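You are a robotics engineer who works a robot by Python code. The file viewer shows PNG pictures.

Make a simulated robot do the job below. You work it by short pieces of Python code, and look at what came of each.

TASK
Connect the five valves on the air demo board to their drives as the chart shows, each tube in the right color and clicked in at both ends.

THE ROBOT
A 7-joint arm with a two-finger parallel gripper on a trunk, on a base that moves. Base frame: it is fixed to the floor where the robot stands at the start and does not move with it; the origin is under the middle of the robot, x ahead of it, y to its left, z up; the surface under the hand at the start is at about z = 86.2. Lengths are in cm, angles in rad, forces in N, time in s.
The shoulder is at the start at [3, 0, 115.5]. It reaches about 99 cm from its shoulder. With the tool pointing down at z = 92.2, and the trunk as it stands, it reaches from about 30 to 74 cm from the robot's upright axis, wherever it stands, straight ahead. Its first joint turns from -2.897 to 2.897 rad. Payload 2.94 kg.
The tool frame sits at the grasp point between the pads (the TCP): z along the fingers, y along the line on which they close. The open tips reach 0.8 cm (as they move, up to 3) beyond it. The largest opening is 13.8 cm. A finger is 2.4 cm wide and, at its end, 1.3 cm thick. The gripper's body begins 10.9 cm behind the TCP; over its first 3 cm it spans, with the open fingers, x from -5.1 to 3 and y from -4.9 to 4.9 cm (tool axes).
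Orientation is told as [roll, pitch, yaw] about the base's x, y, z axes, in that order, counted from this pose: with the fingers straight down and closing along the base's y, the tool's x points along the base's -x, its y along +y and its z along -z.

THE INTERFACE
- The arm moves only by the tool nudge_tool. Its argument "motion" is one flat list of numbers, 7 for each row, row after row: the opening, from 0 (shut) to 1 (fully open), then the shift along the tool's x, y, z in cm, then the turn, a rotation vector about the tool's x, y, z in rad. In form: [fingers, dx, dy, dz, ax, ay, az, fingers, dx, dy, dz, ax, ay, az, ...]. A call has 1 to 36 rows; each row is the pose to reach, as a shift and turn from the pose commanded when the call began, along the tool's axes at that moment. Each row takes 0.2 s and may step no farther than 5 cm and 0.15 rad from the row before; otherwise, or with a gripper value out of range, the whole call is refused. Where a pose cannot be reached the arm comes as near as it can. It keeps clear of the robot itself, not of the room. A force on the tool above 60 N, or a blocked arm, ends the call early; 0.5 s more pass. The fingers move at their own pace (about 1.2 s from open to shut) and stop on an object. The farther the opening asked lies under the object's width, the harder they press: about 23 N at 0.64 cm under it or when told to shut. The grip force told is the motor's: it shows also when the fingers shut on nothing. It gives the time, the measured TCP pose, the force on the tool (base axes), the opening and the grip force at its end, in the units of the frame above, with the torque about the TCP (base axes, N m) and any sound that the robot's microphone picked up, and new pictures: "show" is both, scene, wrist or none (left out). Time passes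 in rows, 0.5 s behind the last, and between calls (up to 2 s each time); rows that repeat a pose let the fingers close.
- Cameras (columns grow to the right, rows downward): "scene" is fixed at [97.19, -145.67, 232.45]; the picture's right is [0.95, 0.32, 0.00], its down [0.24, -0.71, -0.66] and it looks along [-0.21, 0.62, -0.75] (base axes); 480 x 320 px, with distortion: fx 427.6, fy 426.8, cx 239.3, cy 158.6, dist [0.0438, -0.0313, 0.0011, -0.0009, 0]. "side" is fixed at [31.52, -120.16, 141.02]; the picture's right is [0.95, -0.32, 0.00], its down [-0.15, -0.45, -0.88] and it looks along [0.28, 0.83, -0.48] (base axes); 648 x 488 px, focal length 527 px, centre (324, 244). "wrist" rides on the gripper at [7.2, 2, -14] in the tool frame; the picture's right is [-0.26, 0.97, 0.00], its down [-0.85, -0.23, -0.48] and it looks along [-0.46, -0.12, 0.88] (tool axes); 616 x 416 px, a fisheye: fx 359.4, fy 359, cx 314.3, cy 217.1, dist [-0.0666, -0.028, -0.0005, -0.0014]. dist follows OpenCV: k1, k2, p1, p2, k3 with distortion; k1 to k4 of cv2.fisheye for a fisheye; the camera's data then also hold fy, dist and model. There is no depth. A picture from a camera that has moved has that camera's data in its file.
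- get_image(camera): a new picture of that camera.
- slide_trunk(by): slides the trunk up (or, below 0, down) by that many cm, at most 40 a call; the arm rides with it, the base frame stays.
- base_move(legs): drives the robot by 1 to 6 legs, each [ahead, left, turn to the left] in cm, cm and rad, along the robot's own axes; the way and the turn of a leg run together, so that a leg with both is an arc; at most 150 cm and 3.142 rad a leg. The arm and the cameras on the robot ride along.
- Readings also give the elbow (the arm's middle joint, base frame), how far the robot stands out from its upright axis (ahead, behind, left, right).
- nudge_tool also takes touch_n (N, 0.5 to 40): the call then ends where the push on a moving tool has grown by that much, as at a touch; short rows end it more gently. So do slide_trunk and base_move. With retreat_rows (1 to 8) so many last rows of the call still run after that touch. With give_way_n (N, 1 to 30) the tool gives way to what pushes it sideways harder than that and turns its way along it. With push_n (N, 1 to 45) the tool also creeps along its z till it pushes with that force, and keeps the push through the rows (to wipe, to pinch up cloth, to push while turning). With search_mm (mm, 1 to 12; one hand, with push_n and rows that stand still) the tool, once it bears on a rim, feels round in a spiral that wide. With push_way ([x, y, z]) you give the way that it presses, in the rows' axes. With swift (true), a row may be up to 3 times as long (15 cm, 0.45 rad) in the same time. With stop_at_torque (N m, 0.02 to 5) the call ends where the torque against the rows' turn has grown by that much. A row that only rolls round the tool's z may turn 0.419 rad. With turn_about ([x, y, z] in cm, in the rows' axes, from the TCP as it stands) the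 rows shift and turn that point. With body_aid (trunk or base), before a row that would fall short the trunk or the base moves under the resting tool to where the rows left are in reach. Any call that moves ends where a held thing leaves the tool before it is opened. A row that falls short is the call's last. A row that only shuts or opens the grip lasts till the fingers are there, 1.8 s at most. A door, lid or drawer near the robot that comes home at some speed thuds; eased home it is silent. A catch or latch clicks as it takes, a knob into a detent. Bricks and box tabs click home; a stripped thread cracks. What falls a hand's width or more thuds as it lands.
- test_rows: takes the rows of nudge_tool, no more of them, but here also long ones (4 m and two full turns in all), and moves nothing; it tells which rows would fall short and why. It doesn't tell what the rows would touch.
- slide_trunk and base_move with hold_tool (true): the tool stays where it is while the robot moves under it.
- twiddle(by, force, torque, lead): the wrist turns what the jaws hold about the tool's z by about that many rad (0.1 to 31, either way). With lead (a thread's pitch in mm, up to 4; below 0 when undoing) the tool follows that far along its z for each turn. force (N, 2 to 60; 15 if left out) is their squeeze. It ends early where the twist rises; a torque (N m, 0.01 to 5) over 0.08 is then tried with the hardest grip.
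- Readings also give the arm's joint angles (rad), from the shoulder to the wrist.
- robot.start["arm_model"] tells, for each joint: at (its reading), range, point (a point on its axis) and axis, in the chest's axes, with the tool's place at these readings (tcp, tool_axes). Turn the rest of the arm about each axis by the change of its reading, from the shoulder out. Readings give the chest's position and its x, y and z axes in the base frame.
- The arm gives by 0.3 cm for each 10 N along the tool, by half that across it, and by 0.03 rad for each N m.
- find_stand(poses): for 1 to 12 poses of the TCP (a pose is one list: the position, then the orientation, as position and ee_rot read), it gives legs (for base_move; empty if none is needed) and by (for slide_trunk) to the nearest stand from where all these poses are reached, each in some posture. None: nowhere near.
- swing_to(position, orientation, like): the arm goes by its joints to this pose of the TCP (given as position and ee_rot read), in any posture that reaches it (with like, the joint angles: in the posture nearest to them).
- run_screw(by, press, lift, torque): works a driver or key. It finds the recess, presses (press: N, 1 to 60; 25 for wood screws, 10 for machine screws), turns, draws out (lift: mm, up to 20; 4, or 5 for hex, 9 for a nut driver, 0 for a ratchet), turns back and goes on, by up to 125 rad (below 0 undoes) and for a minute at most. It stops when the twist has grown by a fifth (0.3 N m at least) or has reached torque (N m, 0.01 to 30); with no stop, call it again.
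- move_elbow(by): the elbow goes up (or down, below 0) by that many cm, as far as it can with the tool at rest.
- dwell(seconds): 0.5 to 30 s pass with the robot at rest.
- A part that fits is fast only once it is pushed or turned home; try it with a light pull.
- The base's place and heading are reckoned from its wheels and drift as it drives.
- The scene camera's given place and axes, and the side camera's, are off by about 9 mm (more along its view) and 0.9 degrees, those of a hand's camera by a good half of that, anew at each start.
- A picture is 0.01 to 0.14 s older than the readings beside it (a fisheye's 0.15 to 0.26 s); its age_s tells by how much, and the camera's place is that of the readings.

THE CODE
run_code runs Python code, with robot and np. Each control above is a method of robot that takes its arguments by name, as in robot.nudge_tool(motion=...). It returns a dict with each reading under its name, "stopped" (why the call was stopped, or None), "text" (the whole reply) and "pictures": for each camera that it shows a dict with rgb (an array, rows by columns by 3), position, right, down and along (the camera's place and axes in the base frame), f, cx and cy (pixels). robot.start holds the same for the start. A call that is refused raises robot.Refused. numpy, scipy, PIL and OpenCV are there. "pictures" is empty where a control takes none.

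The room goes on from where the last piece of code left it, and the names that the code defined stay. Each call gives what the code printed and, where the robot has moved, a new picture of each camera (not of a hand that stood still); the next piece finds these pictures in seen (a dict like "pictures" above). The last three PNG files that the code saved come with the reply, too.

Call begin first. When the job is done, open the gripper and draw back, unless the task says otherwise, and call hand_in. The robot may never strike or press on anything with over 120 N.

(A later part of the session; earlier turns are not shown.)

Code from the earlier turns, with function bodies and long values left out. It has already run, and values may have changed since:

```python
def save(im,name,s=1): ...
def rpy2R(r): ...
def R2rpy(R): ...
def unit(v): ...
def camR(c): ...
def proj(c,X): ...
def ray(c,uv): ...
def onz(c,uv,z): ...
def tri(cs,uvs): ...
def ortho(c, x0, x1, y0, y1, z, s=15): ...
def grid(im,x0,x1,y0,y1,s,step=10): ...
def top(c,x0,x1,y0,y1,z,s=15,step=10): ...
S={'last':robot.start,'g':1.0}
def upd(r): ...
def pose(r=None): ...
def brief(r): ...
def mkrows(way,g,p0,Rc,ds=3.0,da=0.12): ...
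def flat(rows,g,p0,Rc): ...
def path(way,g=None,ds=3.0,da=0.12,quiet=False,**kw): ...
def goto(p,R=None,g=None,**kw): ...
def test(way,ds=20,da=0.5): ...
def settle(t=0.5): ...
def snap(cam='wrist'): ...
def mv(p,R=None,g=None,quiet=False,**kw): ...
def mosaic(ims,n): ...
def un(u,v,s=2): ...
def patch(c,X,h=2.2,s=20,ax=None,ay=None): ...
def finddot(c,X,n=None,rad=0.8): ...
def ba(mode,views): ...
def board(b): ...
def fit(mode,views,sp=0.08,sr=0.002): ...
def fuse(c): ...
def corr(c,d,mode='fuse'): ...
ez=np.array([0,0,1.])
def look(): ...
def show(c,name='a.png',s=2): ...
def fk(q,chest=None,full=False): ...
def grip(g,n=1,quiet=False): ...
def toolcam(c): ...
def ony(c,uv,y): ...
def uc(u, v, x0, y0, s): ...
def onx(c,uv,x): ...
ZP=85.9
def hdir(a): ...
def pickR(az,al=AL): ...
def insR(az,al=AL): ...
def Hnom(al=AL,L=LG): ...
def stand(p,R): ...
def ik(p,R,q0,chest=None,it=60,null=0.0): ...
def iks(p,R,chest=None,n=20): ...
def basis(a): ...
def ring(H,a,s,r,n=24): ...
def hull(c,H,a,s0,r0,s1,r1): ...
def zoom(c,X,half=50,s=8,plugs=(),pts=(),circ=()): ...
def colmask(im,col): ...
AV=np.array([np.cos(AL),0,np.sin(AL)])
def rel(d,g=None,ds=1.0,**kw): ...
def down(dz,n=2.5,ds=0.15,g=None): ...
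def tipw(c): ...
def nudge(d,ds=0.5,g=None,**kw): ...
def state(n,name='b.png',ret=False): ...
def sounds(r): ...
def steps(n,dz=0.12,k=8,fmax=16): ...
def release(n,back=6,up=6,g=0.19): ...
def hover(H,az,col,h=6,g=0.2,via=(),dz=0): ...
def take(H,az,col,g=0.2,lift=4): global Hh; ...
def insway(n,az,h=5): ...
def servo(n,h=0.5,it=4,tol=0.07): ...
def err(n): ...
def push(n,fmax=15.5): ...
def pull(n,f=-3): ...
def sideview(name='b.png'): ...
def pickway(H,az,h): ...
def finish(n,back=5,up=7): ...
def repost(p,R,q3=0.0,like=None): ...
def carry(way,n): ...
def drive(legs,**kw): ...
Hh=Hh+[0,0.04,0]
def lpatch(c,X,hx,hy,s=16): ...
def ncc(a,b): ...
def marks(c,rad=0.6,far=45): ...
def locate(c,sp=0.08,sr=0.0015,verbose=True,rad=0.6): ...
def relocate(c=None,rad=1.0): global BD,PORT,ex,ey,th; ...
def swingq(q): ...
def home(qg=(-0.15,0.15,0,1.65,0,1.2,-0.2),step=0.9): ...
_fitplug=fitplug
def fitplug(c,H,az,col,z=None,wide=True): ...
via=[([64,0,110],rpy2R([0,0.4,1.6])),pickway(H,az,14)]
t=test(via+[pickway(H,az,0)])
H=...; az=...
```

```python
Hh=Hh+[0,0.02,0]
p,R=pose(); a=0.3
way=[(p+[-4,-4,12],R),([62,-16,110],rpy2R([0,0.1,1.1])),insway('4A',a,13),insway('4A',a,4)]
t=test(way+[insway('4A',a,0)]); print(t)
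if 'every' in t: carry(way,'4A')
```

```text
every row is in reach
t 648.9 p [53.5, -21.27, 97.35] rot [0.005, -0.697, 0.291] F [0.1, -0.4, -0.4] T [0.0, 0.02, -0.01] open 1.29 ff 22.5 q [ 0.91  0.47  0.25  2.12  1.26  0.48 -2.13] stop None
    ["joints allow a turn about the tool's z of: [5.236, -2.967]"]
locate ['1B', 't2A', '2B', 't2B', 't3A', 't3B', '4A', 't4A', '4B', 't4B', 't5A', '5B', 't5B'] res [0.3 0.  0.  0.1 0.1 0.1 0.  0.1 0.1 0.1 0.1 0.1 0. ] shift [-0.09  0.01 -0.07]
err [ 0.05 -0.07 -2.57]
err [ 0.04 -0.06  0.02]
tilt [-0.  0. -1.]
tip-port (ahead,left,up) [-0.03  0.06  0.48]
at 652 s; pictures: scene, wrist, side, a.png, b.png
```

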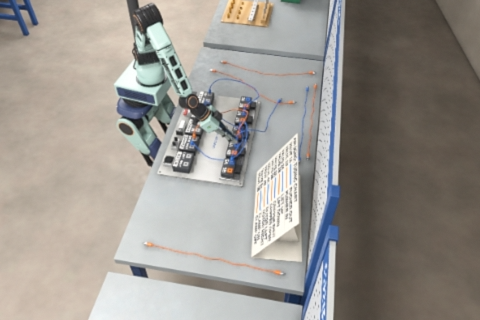

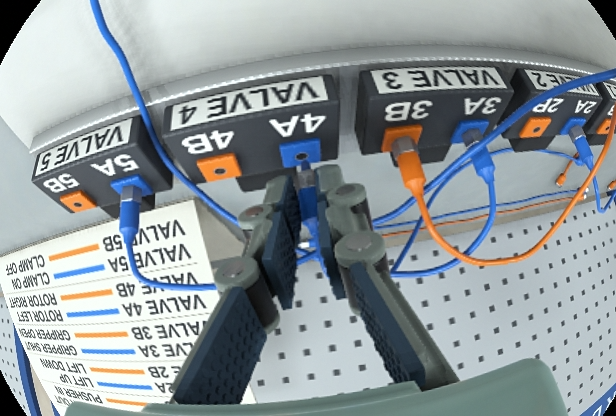

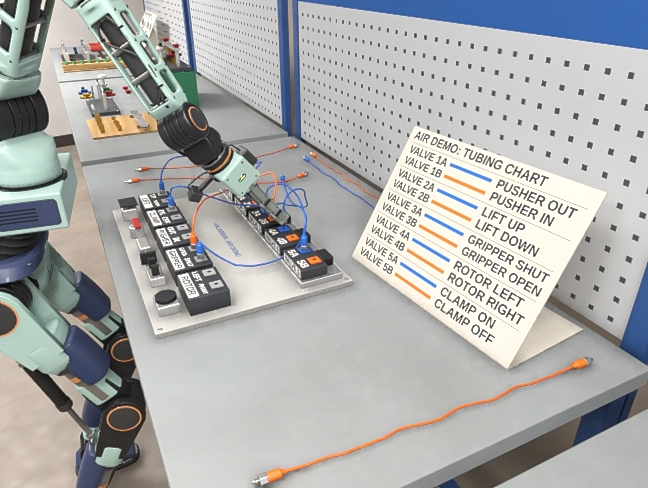

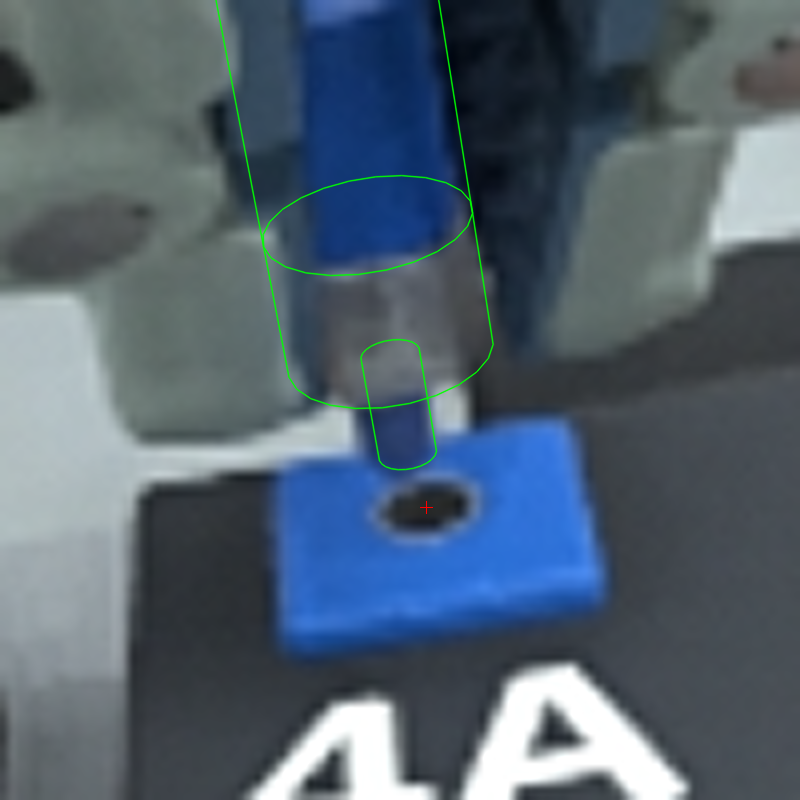

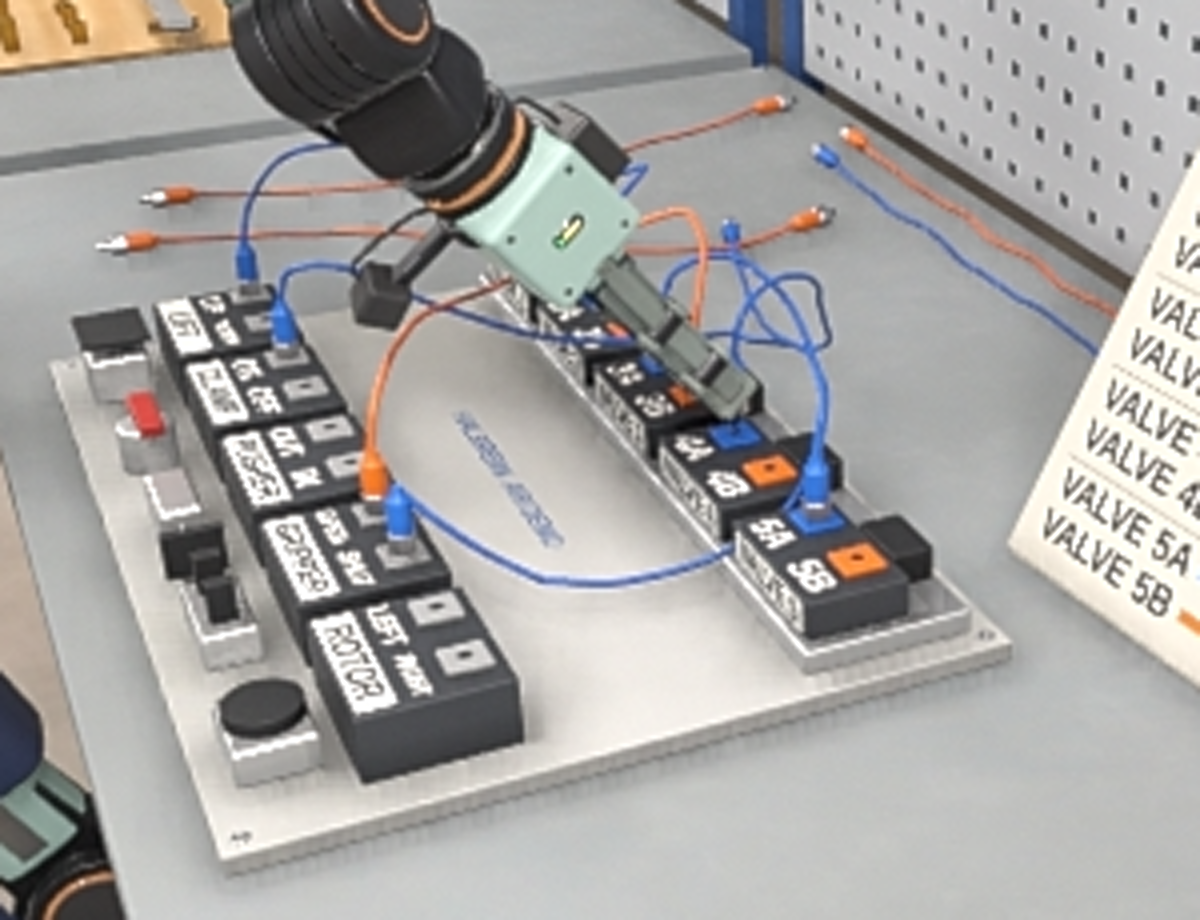

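```python
def side_(d):
    h=unit(pose()[1][:,2]*[1,1,0]); nudge(d*np.cross(ez,h)); settle()
side_(-0.09)
if finish('4A',back=5,up=13):
    mv([50,-10,120],rpy2R([0,-0.1,0.0]),g=1.0); mv([56,14,112],rpy2R([0,0.1,-0.5])); c=relocate(); save(top(c,40,90,-25,58,ZP,18,5),'b.png')
```

```text
touch [-0.05 -0.09 -0.07] [-2.21, 1.78, -0.22] []
[-0.05 -0.09 -0.07] F [-0.51  2.33  2.43] 1.29 []
[-0.05 -0.09 -0.12] F [-0.57  3.3   4.39] 1.29 []
[-0.05 -0.08 -0.21] F [-0.53  3.03  5.23] 1.29 []
[-0.05 -0.09 -0.25] F [-0.31  3.52  6.7 ] 1.29 []
[-0.02 -0.09 -0.31] F [-1.54  3.2   8.38] 1.29 []
[-0.02 -0.09 -0.36] F [-0.8   2.99 10.08] 1.29 []
[ 0.07 -0.1  -0.42] F [-1.39  3.13 11.82] 1.29 []
[ 0.08 -0.09 -0.65] F [-0.5   2.87  9.82] 1.29 []
[ 0.07 -0.08 -0.77] F [0.7  3.05 9.9 ] 1.29 ['heard: snap']
[ 0.08 -0.07 -0.8 ] F [-1.93  3.31 15.02] 1.29 []
tip-port (ahead,left,up) [ 0.09 -0.06 -0.8 ]
pull 2 [-0.   -0.06 -0.8 ] F [ 1.93  2.36 -3.83] 1.29 []
t 672.1 p [50.4, -22.42, 110.45] rot [0.007, -0.696, 0.291] F [0.8, 0.3, 0.1] T [-0.05, 0.02, 0.01] open 2.68 ff 0.2 q [ 0.89  0.18  0.14  2.06  0.91  0.75 -1.69] stop None
    ["joints allow a turn about the tool's z of: [4.712, -1.396]"]
4A DONE
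t 674.3 p [49.78, -9.83, 119.93] rot [-0.001, -0.103, 0.005] F [0.0, 0.7, 0.6] T [-0.02, 0.0, 0.03] open 13.8 ff 0.1 q [ 0.47  0.13  0.27  1.65 -0.02  1.27 -0.2 ] stop None
    ['mean force: [0.13, 0.02, 0.12]']
t 677.0 p [55.95, 13.95, 111.86] rot [-0.002, 0.099, -0.499] F [0.5, 0.7, 1.5] T [-0.01, -0.01, 0.0] open 13.8 ff 0.1 q [ 0.    0.52  0.36  1.36 -0.11  1.37  0.85] stop None
    ['mean force: [-0.05, -0.02, -0.28]']
relocate 11 shift [0.097, 0.009, 0.002, 0.027] res 0.1 board [54.39, -12.463, 90.234, 0.137]
at 677 s; pictures: scene, wrist, side, a.png, b.png
```

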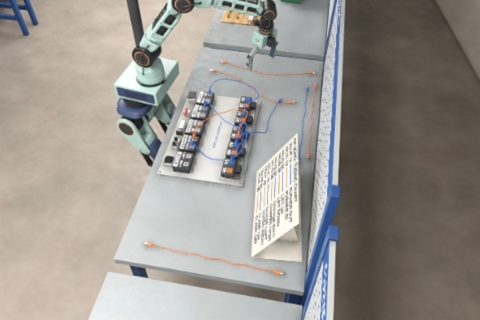

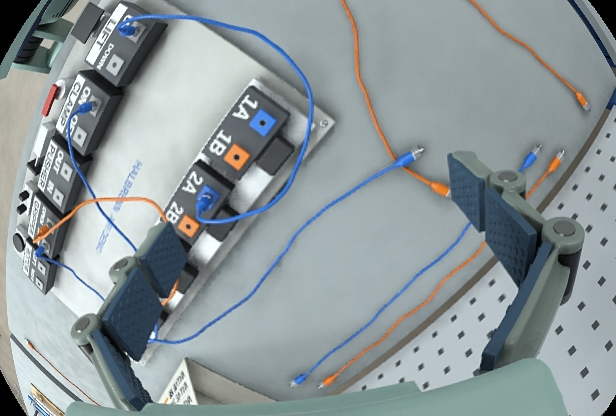

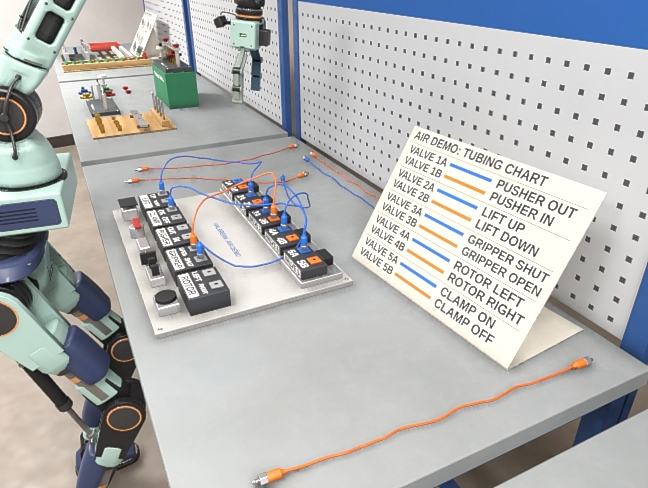

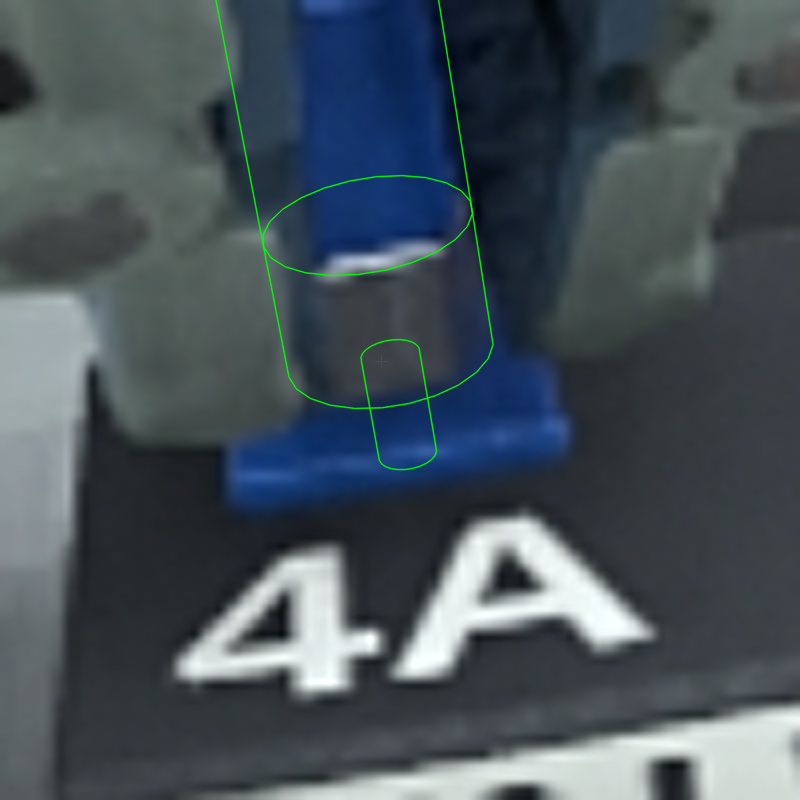

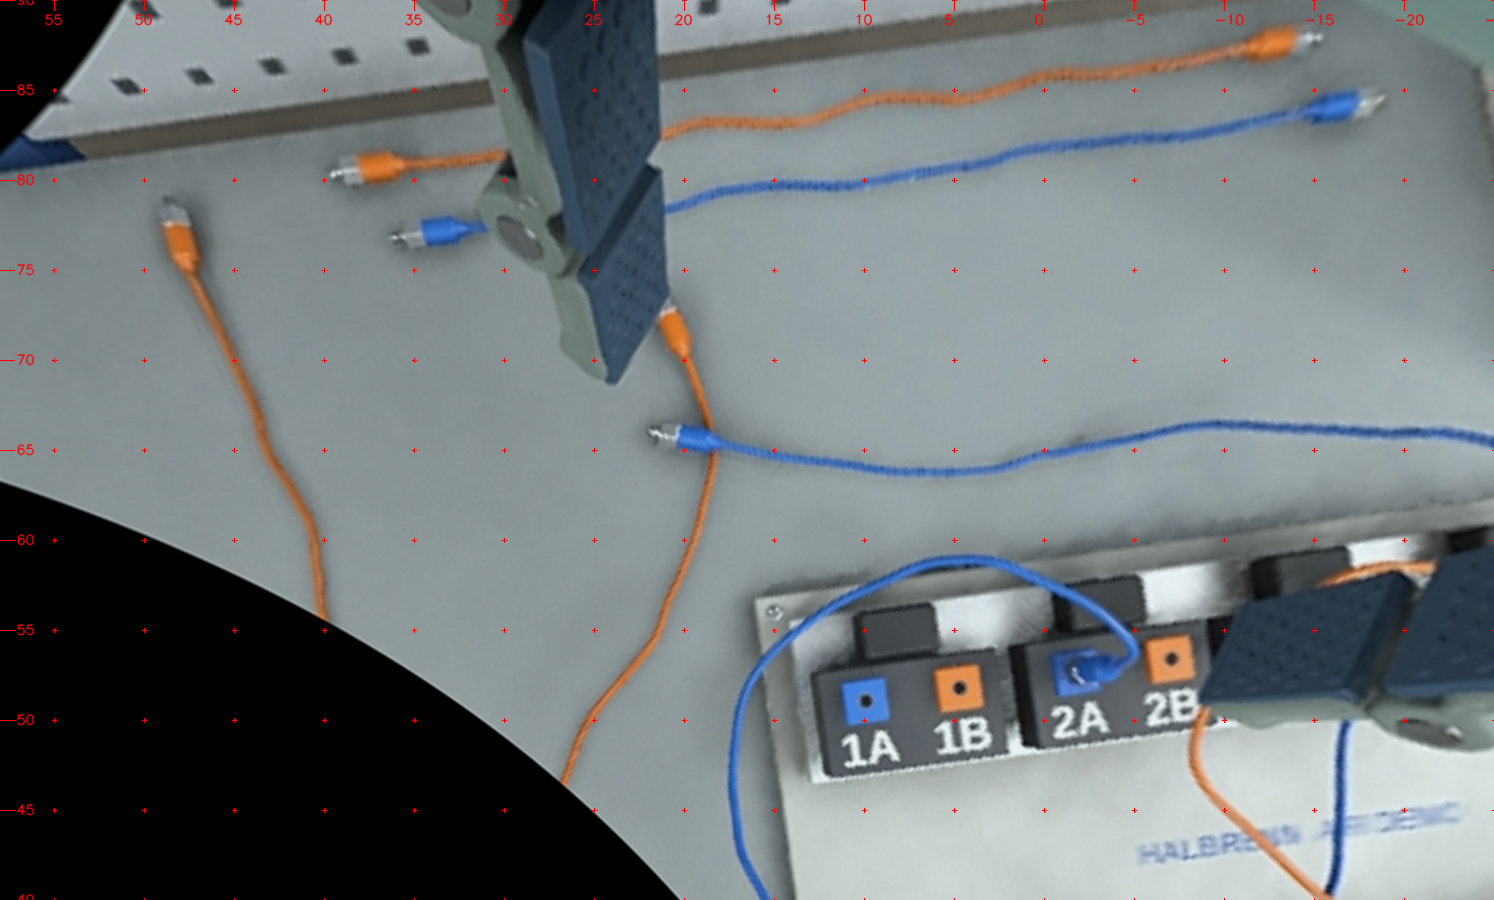

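```python
H,az,sc=fitplug(c,np.array([66,21.3,ZP]),1.38,'b'); print(H,az,sc)
via=[pickway(H,az,18)]; t=test(via+[pickway(H,az,0)]); print(t)
if 'every' in t:
    H,az,z0=hover(H,az,'b',via=via); brief(S['last']); save(z0,'b.png')
```

```text
[66.03 21.2  85.9 ] 1.3647591065721367 150.70053816738667
every row is in reach
hover fit [65.95 21.1  85.9 ] 1.332 500
t 681.3 p [65.51, 18.01, 94.09] rot [-0.002, 0.875, -1.784] F [1.1, -0.2, -0.3] T [0.02, 0.01, 0.03] open 2.74 ff 0.0 q [0.34 0.94 0.44 1.52 0.78 0.76 1.11] stop None
    ['mean force: [-0.21, -0.07, -0.25]']
at 681 s; pictures: scene, wrist, side, b.png
```

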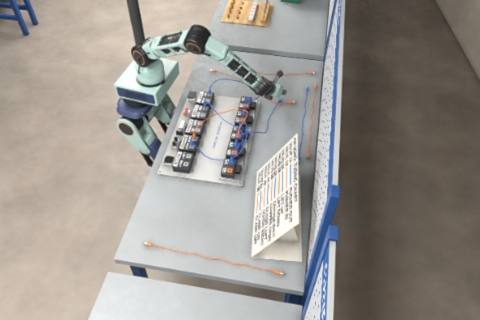

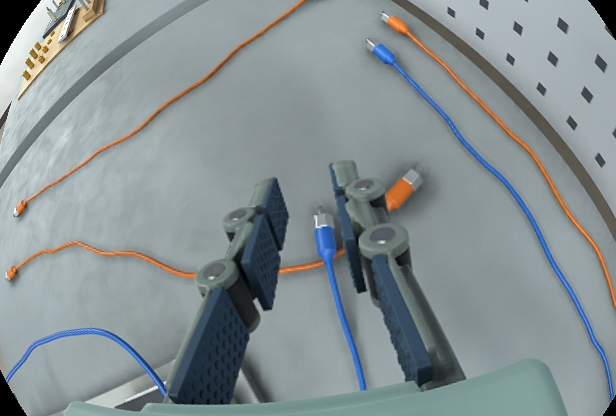

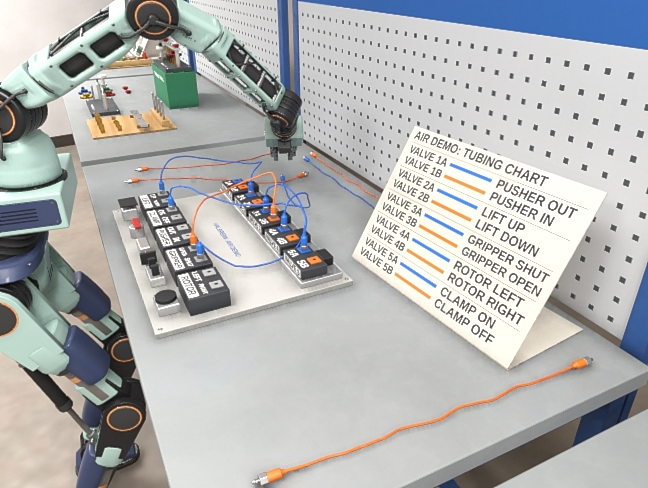

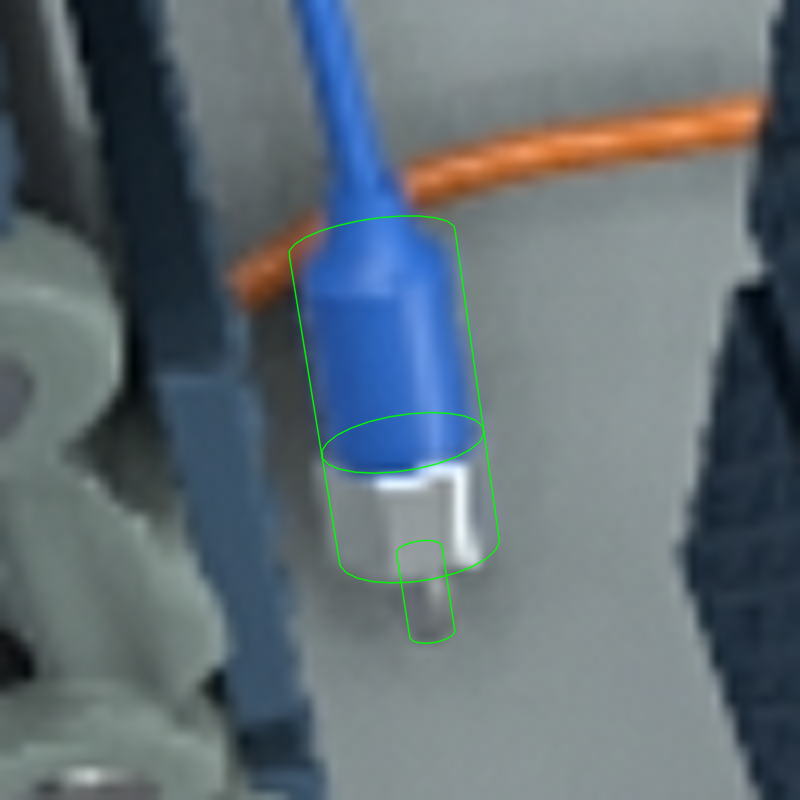

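```python
p,R=pickway(H,az,0); d=hdir(az)
mv(p+2.0*d+[0,0,1.5],R,g=0.18,ds=1.5,quiet=True); r=down(2.0); nudge([0,0,0.05]); nudge(-3.0*d,ds=0.3,touch_n=4); brief(settle())
nudge(0.8*d+[0,0,1.2]); settle(); c=look(); H,az,sc=fitplug(c,H,az,'b'); print(H,az,sc); save(zoom(c,H-1.4*d,half=70,s=6,plugs=[(H,hdir(az))]),'b.png')
```

```text
t 685.7 p [65.87, 20.15, 87.8] rot [-0.001, 0.873, -1.81] F [0.3, 0.3, 1.0] T [0.01, 0.02, 0.0] open 2.51 ff 0.3 q [0.31 1.07 0.46 1.5  0.82 0.65 1.03] stop stopped in row 11: the force on the tool changed by as much as was asked; the commanded pose now lies on the row's line, as far along as the tool got
    ["joints allow a turn about the tool's z of: [2.094, -5.236]", "stopped in row 11: the force on the tool changed by as much as was asked; the commanded pose now lies on the row's line, as far along as the tool got"]
t 689.0 p [65.2, 17.19, 87.77] rot [-0.001, 0.87, -1.81] F [0.4, 0.1, -0.7] T [-0.01, -0.04, 0.02] open 2.51 ff 0.1 q [0.36 1.06 0.46 1.53 0.82 0.68 1.  ] stop None
    ['mean force: [0.22, 0.09, 0.36]']
[66.02 21.02 85.9 ] 1.3463717191845337 606.7805677639942
at 690 s; pictures: scene, wrist, side, b.png
```

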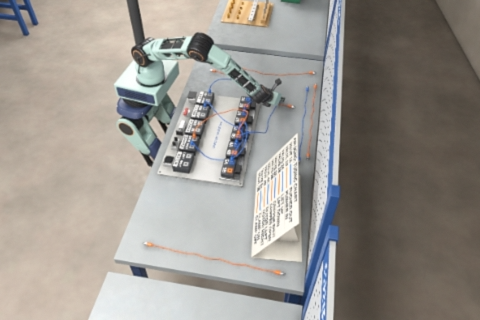

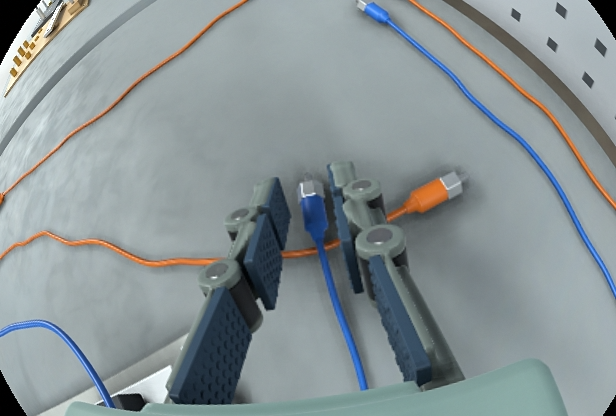

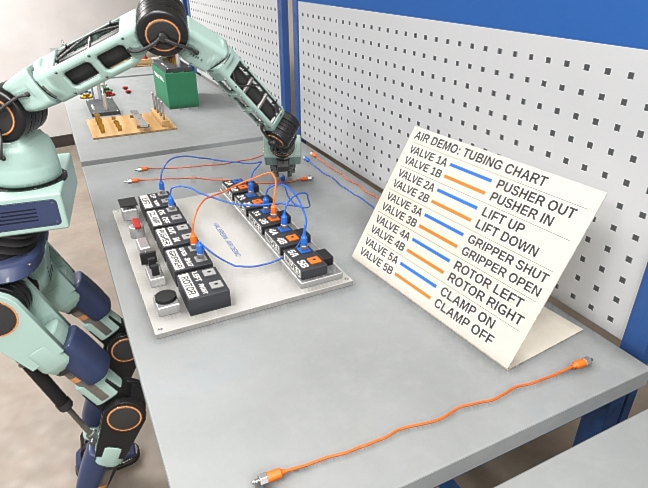

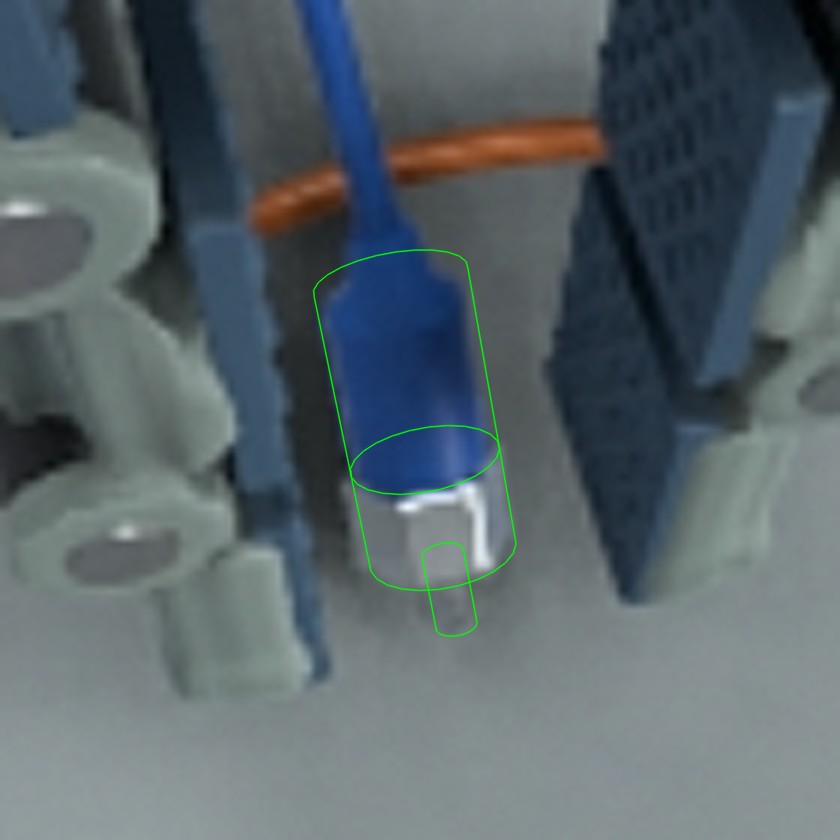

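```python
c=take(H,az,'b',g=0.18); import shutil; shutil.copy('a.png','c.png')
p,R=pose(); a=0.3
way=[(p+[0,-6,14],R),([60,-6,120],rpy2R([0,0.3,-1.2])),([54,-26,122],rpy2R([0,0,-0.4])),([44,-36,114],rpy2R([0,-0.3,0.2])),insway('LEFT',a,9),insway('LEFT',a,4)]
t=test(way+[insway('LEFT',a,0)]); print(t)
```

```text
near fit [65.96 21.14 85.9 ] 1.376 635
down: z-nom 0.10 touch Ht [0.46 0.11 3.63] along err -0.02 daz -0.01 693
opening 1.28 22.8
every row is in reach
at 698 s; pictures: scene, wrist, side, a.png, c.png
```

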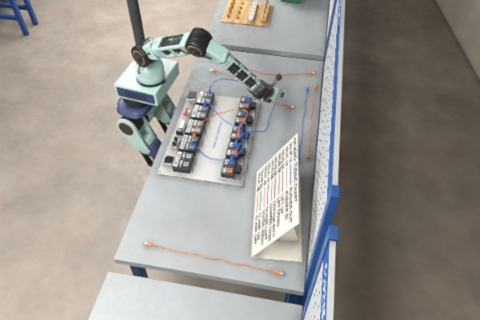

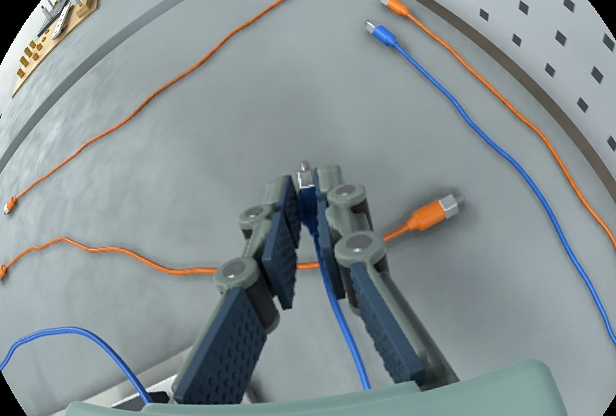

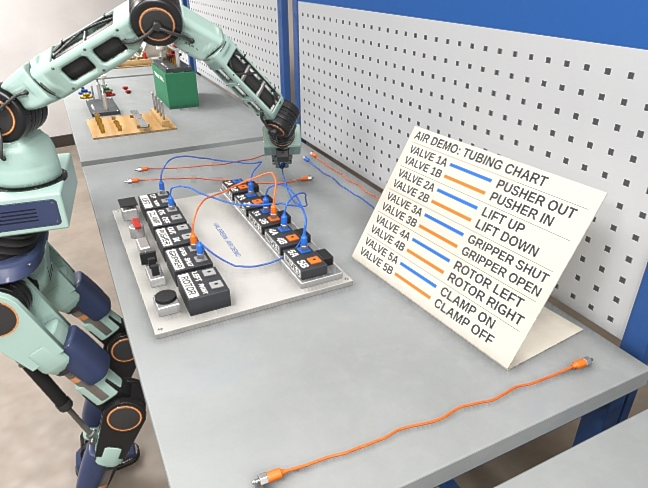

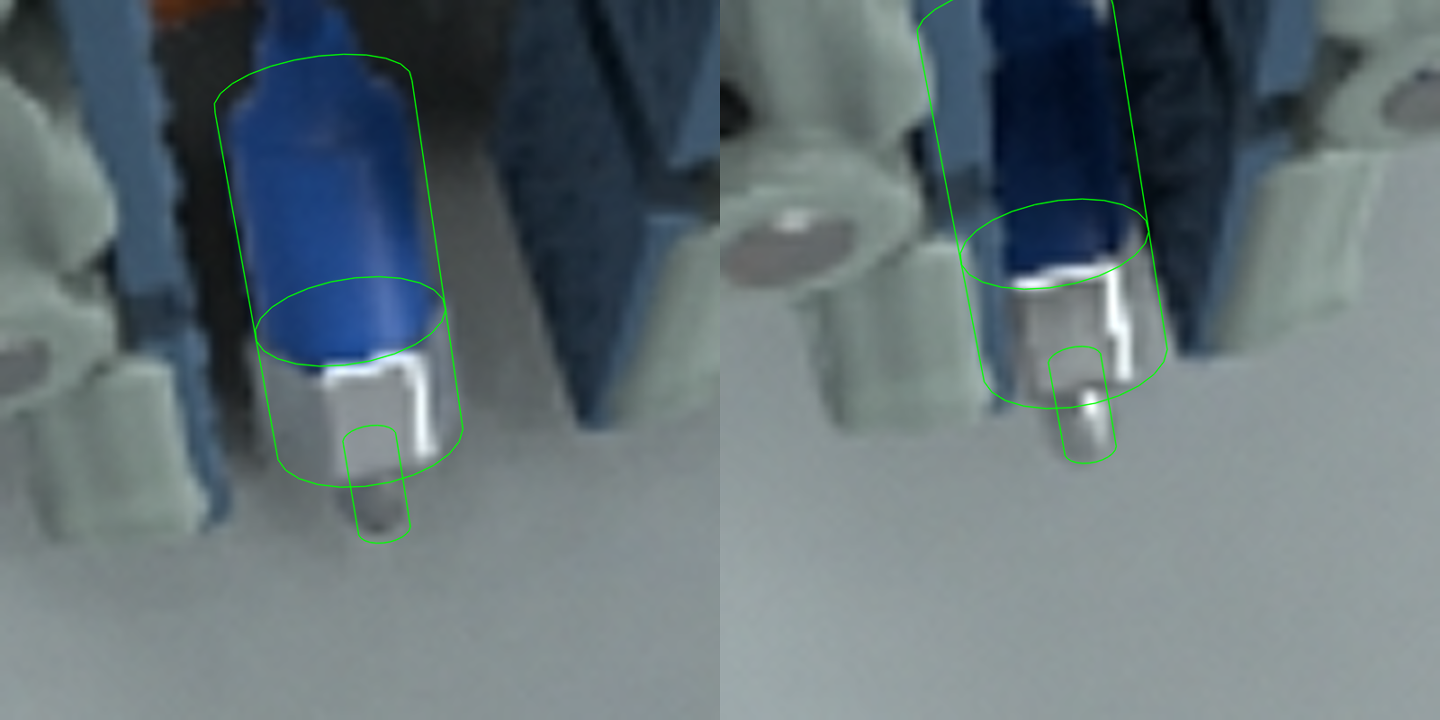

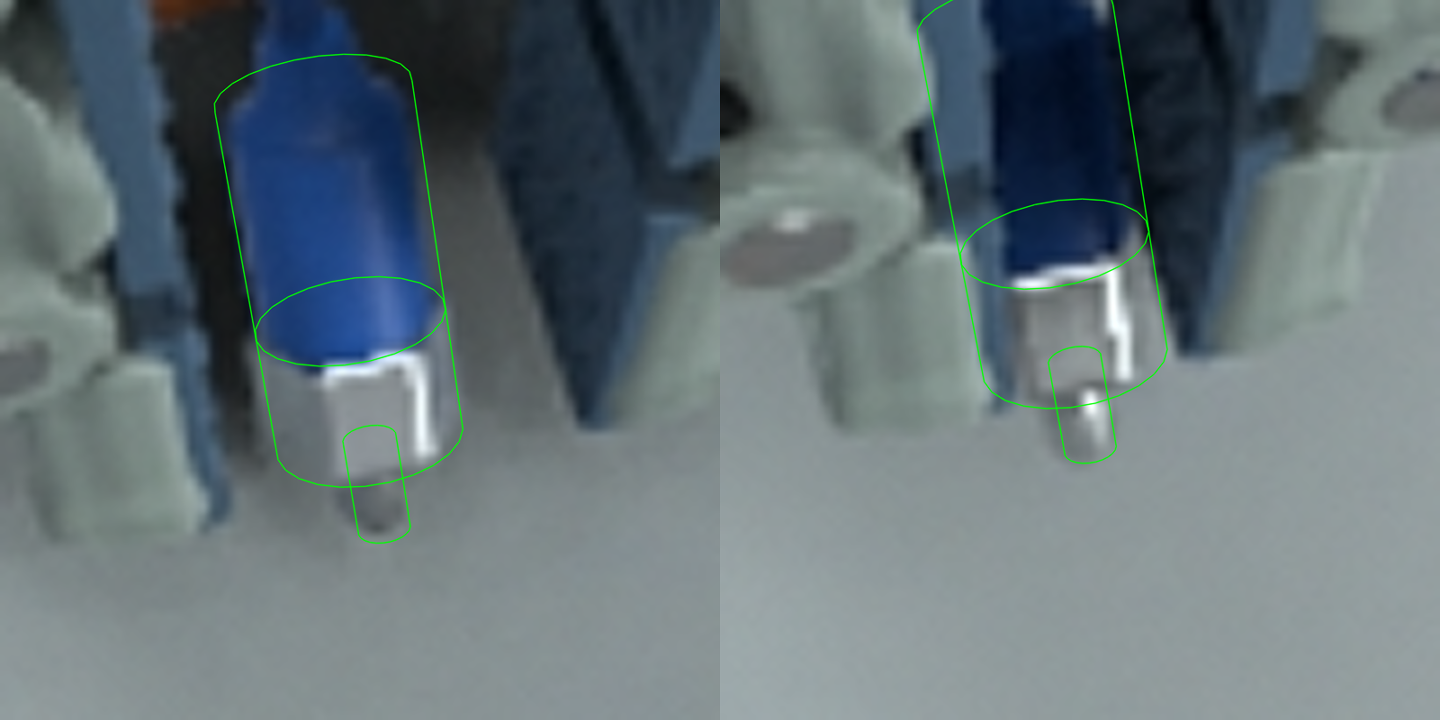

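```python
Hh=Hh+[0,0.03,0]-0.03*AV; carry(way,'LEFT')
```

```text
t 736.8 p [35.76, -34.37, 97.33] rot [0.007, -0.697, 0.295] F [-1.1, 0.1, -0.5] T [0.02, 0.01, -0.02] open 1.28 ff 23.0 q [ 1.65  0.53  0.5   2.09  0.76  0.7  -2.13] stop None
    ["joints allow a turn about the tool's z of: [5.411, -2.443]"]
locate ['t4A', 'OFF', 'OUT', 'tOUT', 'IN', 'tIN', 'tOPEN', 'tSHUT', 'LEFT', 'tLEFT', 'RIGHT', 'tRIGHT'] res [0.3 0.1 0.  0.1 0.1 0.1 0.2 0.1 0.1 0.1 0.1 0.2] shift [ 0.15  0.02 -0.1 ]
err [-0.33 -0.17 -2.49]
err [ 0.17  0.16 -0.07]
err [ 0.   -0.02  0.03]
tilt [-0.    0.01 -1.  ]
tip-port (ahead,left,up) [0.   0.03 0.47]
at 740 s; pictures: scene, wrist, side, a.png, b.png
```

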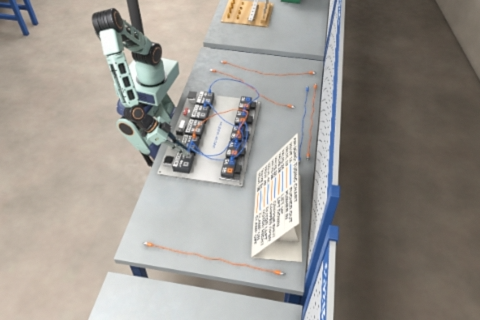

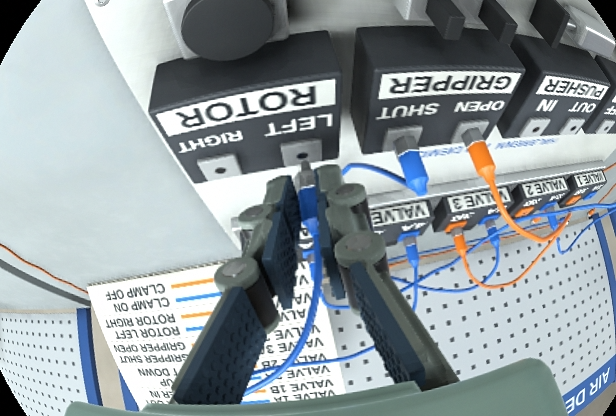

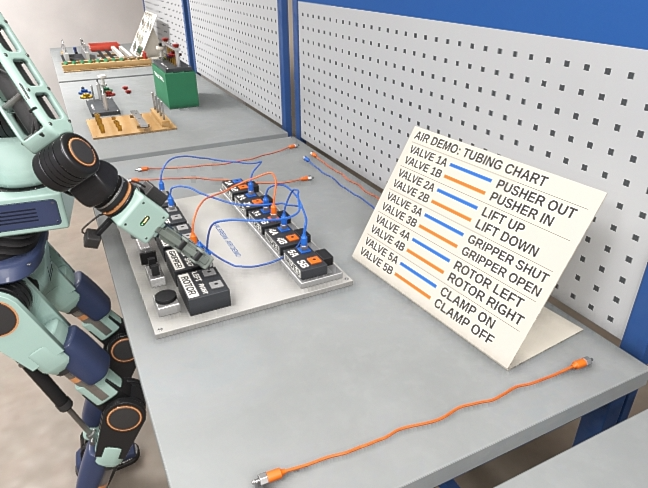

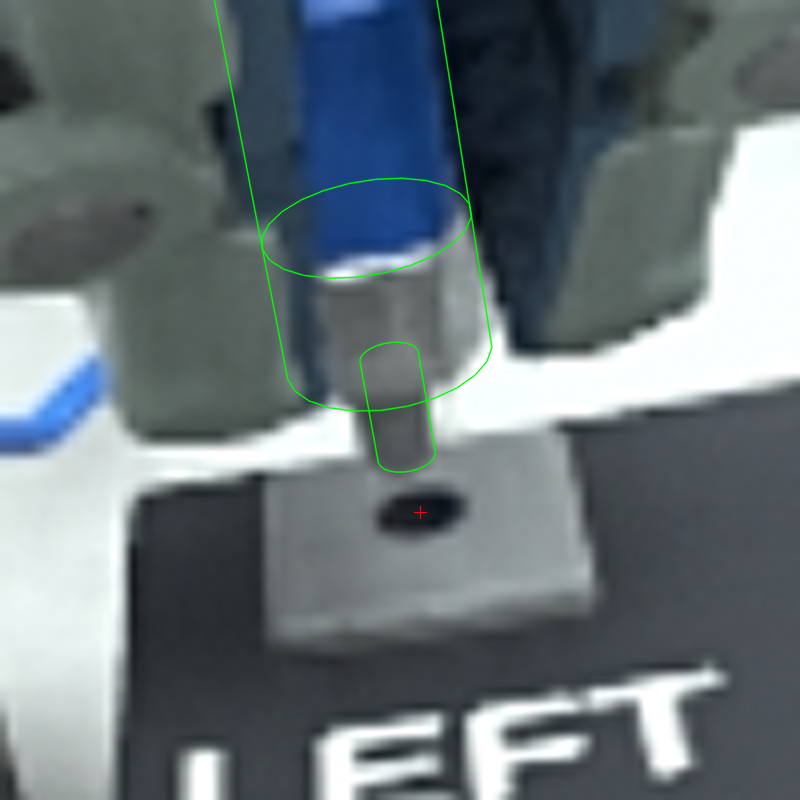

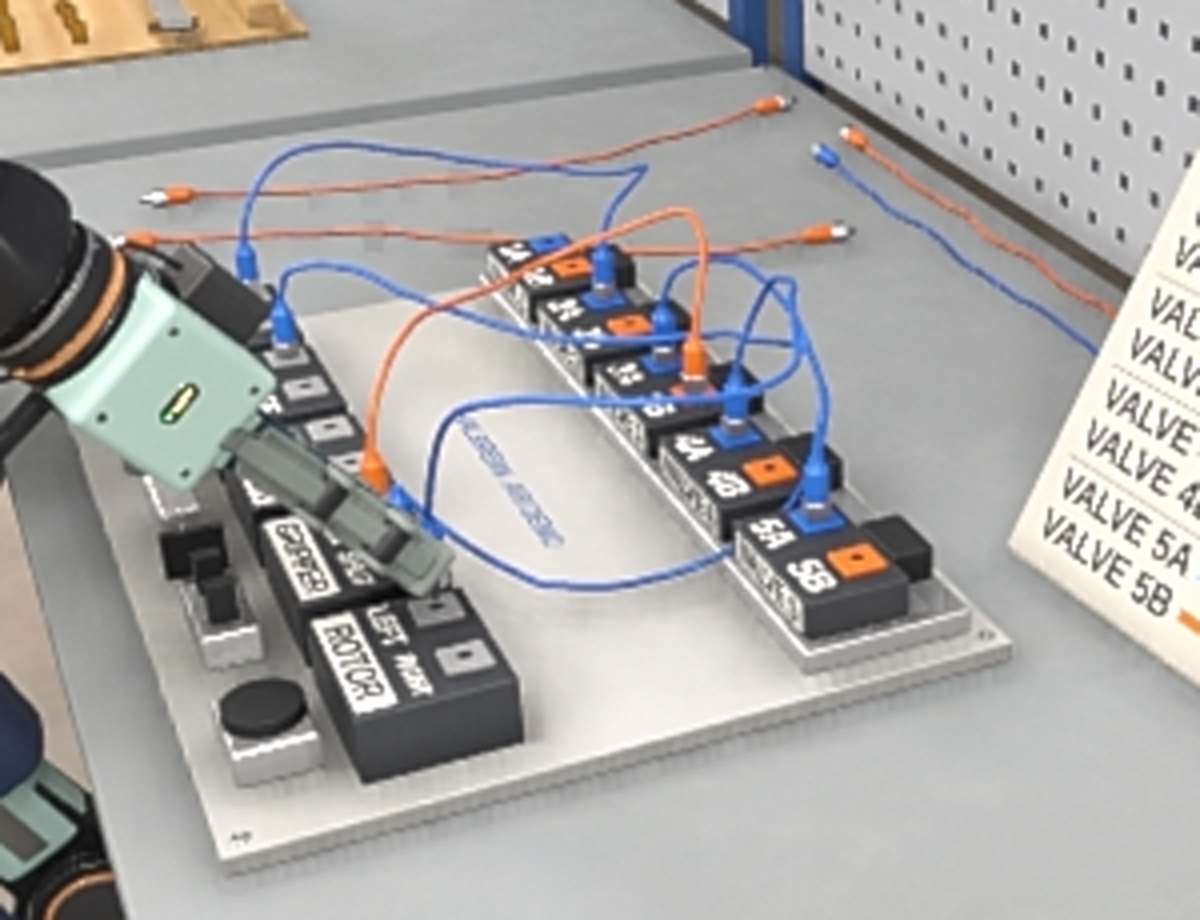

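```python
side_(-0.04)
if finish('LEFT',back=4,up=14):
    mv([42,-28,120],rpy2R([0,-0.1,0.2]),g=1.0); c=relocate(); show(c,'b.png'); sideview('c.png')
```

```text
touch [ 0.01 -0.02 -0.12] [-1.66, -0.32, -0.54] []
[ 0.07 -0.02 -0.15] F [-0.84  0.61  4.15] 1.28 []
[ 0.08 -0.02 -0.27] F [-1.03  0.41  6.11] 1.28 []
[ 0.08 -0.02 -0.27] F [-0.85  0.17  5.73] 1.28 []
[ 0.08 -0.02 -0.34] F [-0.26  0.26  8.1 ] 1.28 []
[ 0.08 -0.02 -0.41] F [-0.2   0.1  10.43] 1.28 []
[ 0.07 -0.02 -0.65] F [-0.66  0.11  8.87] 1.28 []
[ 0.06 -0.02 -0.79] F [-0.8   0.44  9.15] 1.28 ['heard: snap']
[ 0.06 -0.02 -0.82] F [-0.46  0.5  11.21] 1.28 []
tip-port (ahead,left,up) [ 0.06 -0.01 -0.82]
pull 1 [ 0.03 -0.01 -0.82] F [-0.13  0.28 -3.18] 1.28 []
t 758.5 p [33.14, -35.36, 110.56] rot [0.009, -0.696, 0.298] F [0.4, 0.1, 0.3] T [-0.01, 0.0, -0.02] open 2.63 ff 0.1 q [ 1.7   0.25  0.46  1.98  0.69  1.06 -1.94] stop None
    ["joints allow a turn about the tool's z of: [5.061, -1.047]"]
LEFT DONE
t 760.6 p [41.92, -27.68, 119.98] rot [-0.004, -0.104, 0.205] F [0.1, 0.1, 0.1] T [0.03, -0.02, 0.0] open 13.79 ff 0.1 q [ 1.2   0.17  0.59  1.61 -0.02  1.31 -0.82] stop None
    ['mean force: [0.22, -0.17, 0.14]']
relocate 14 shift [-0.005, 0.072, -0.001, -0.047] res 0.2 board [54.385, -12.391, 90.234, 0.136]
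at 761 s; pictures: scene, wrist, side, a.png, b.png, c.png
```

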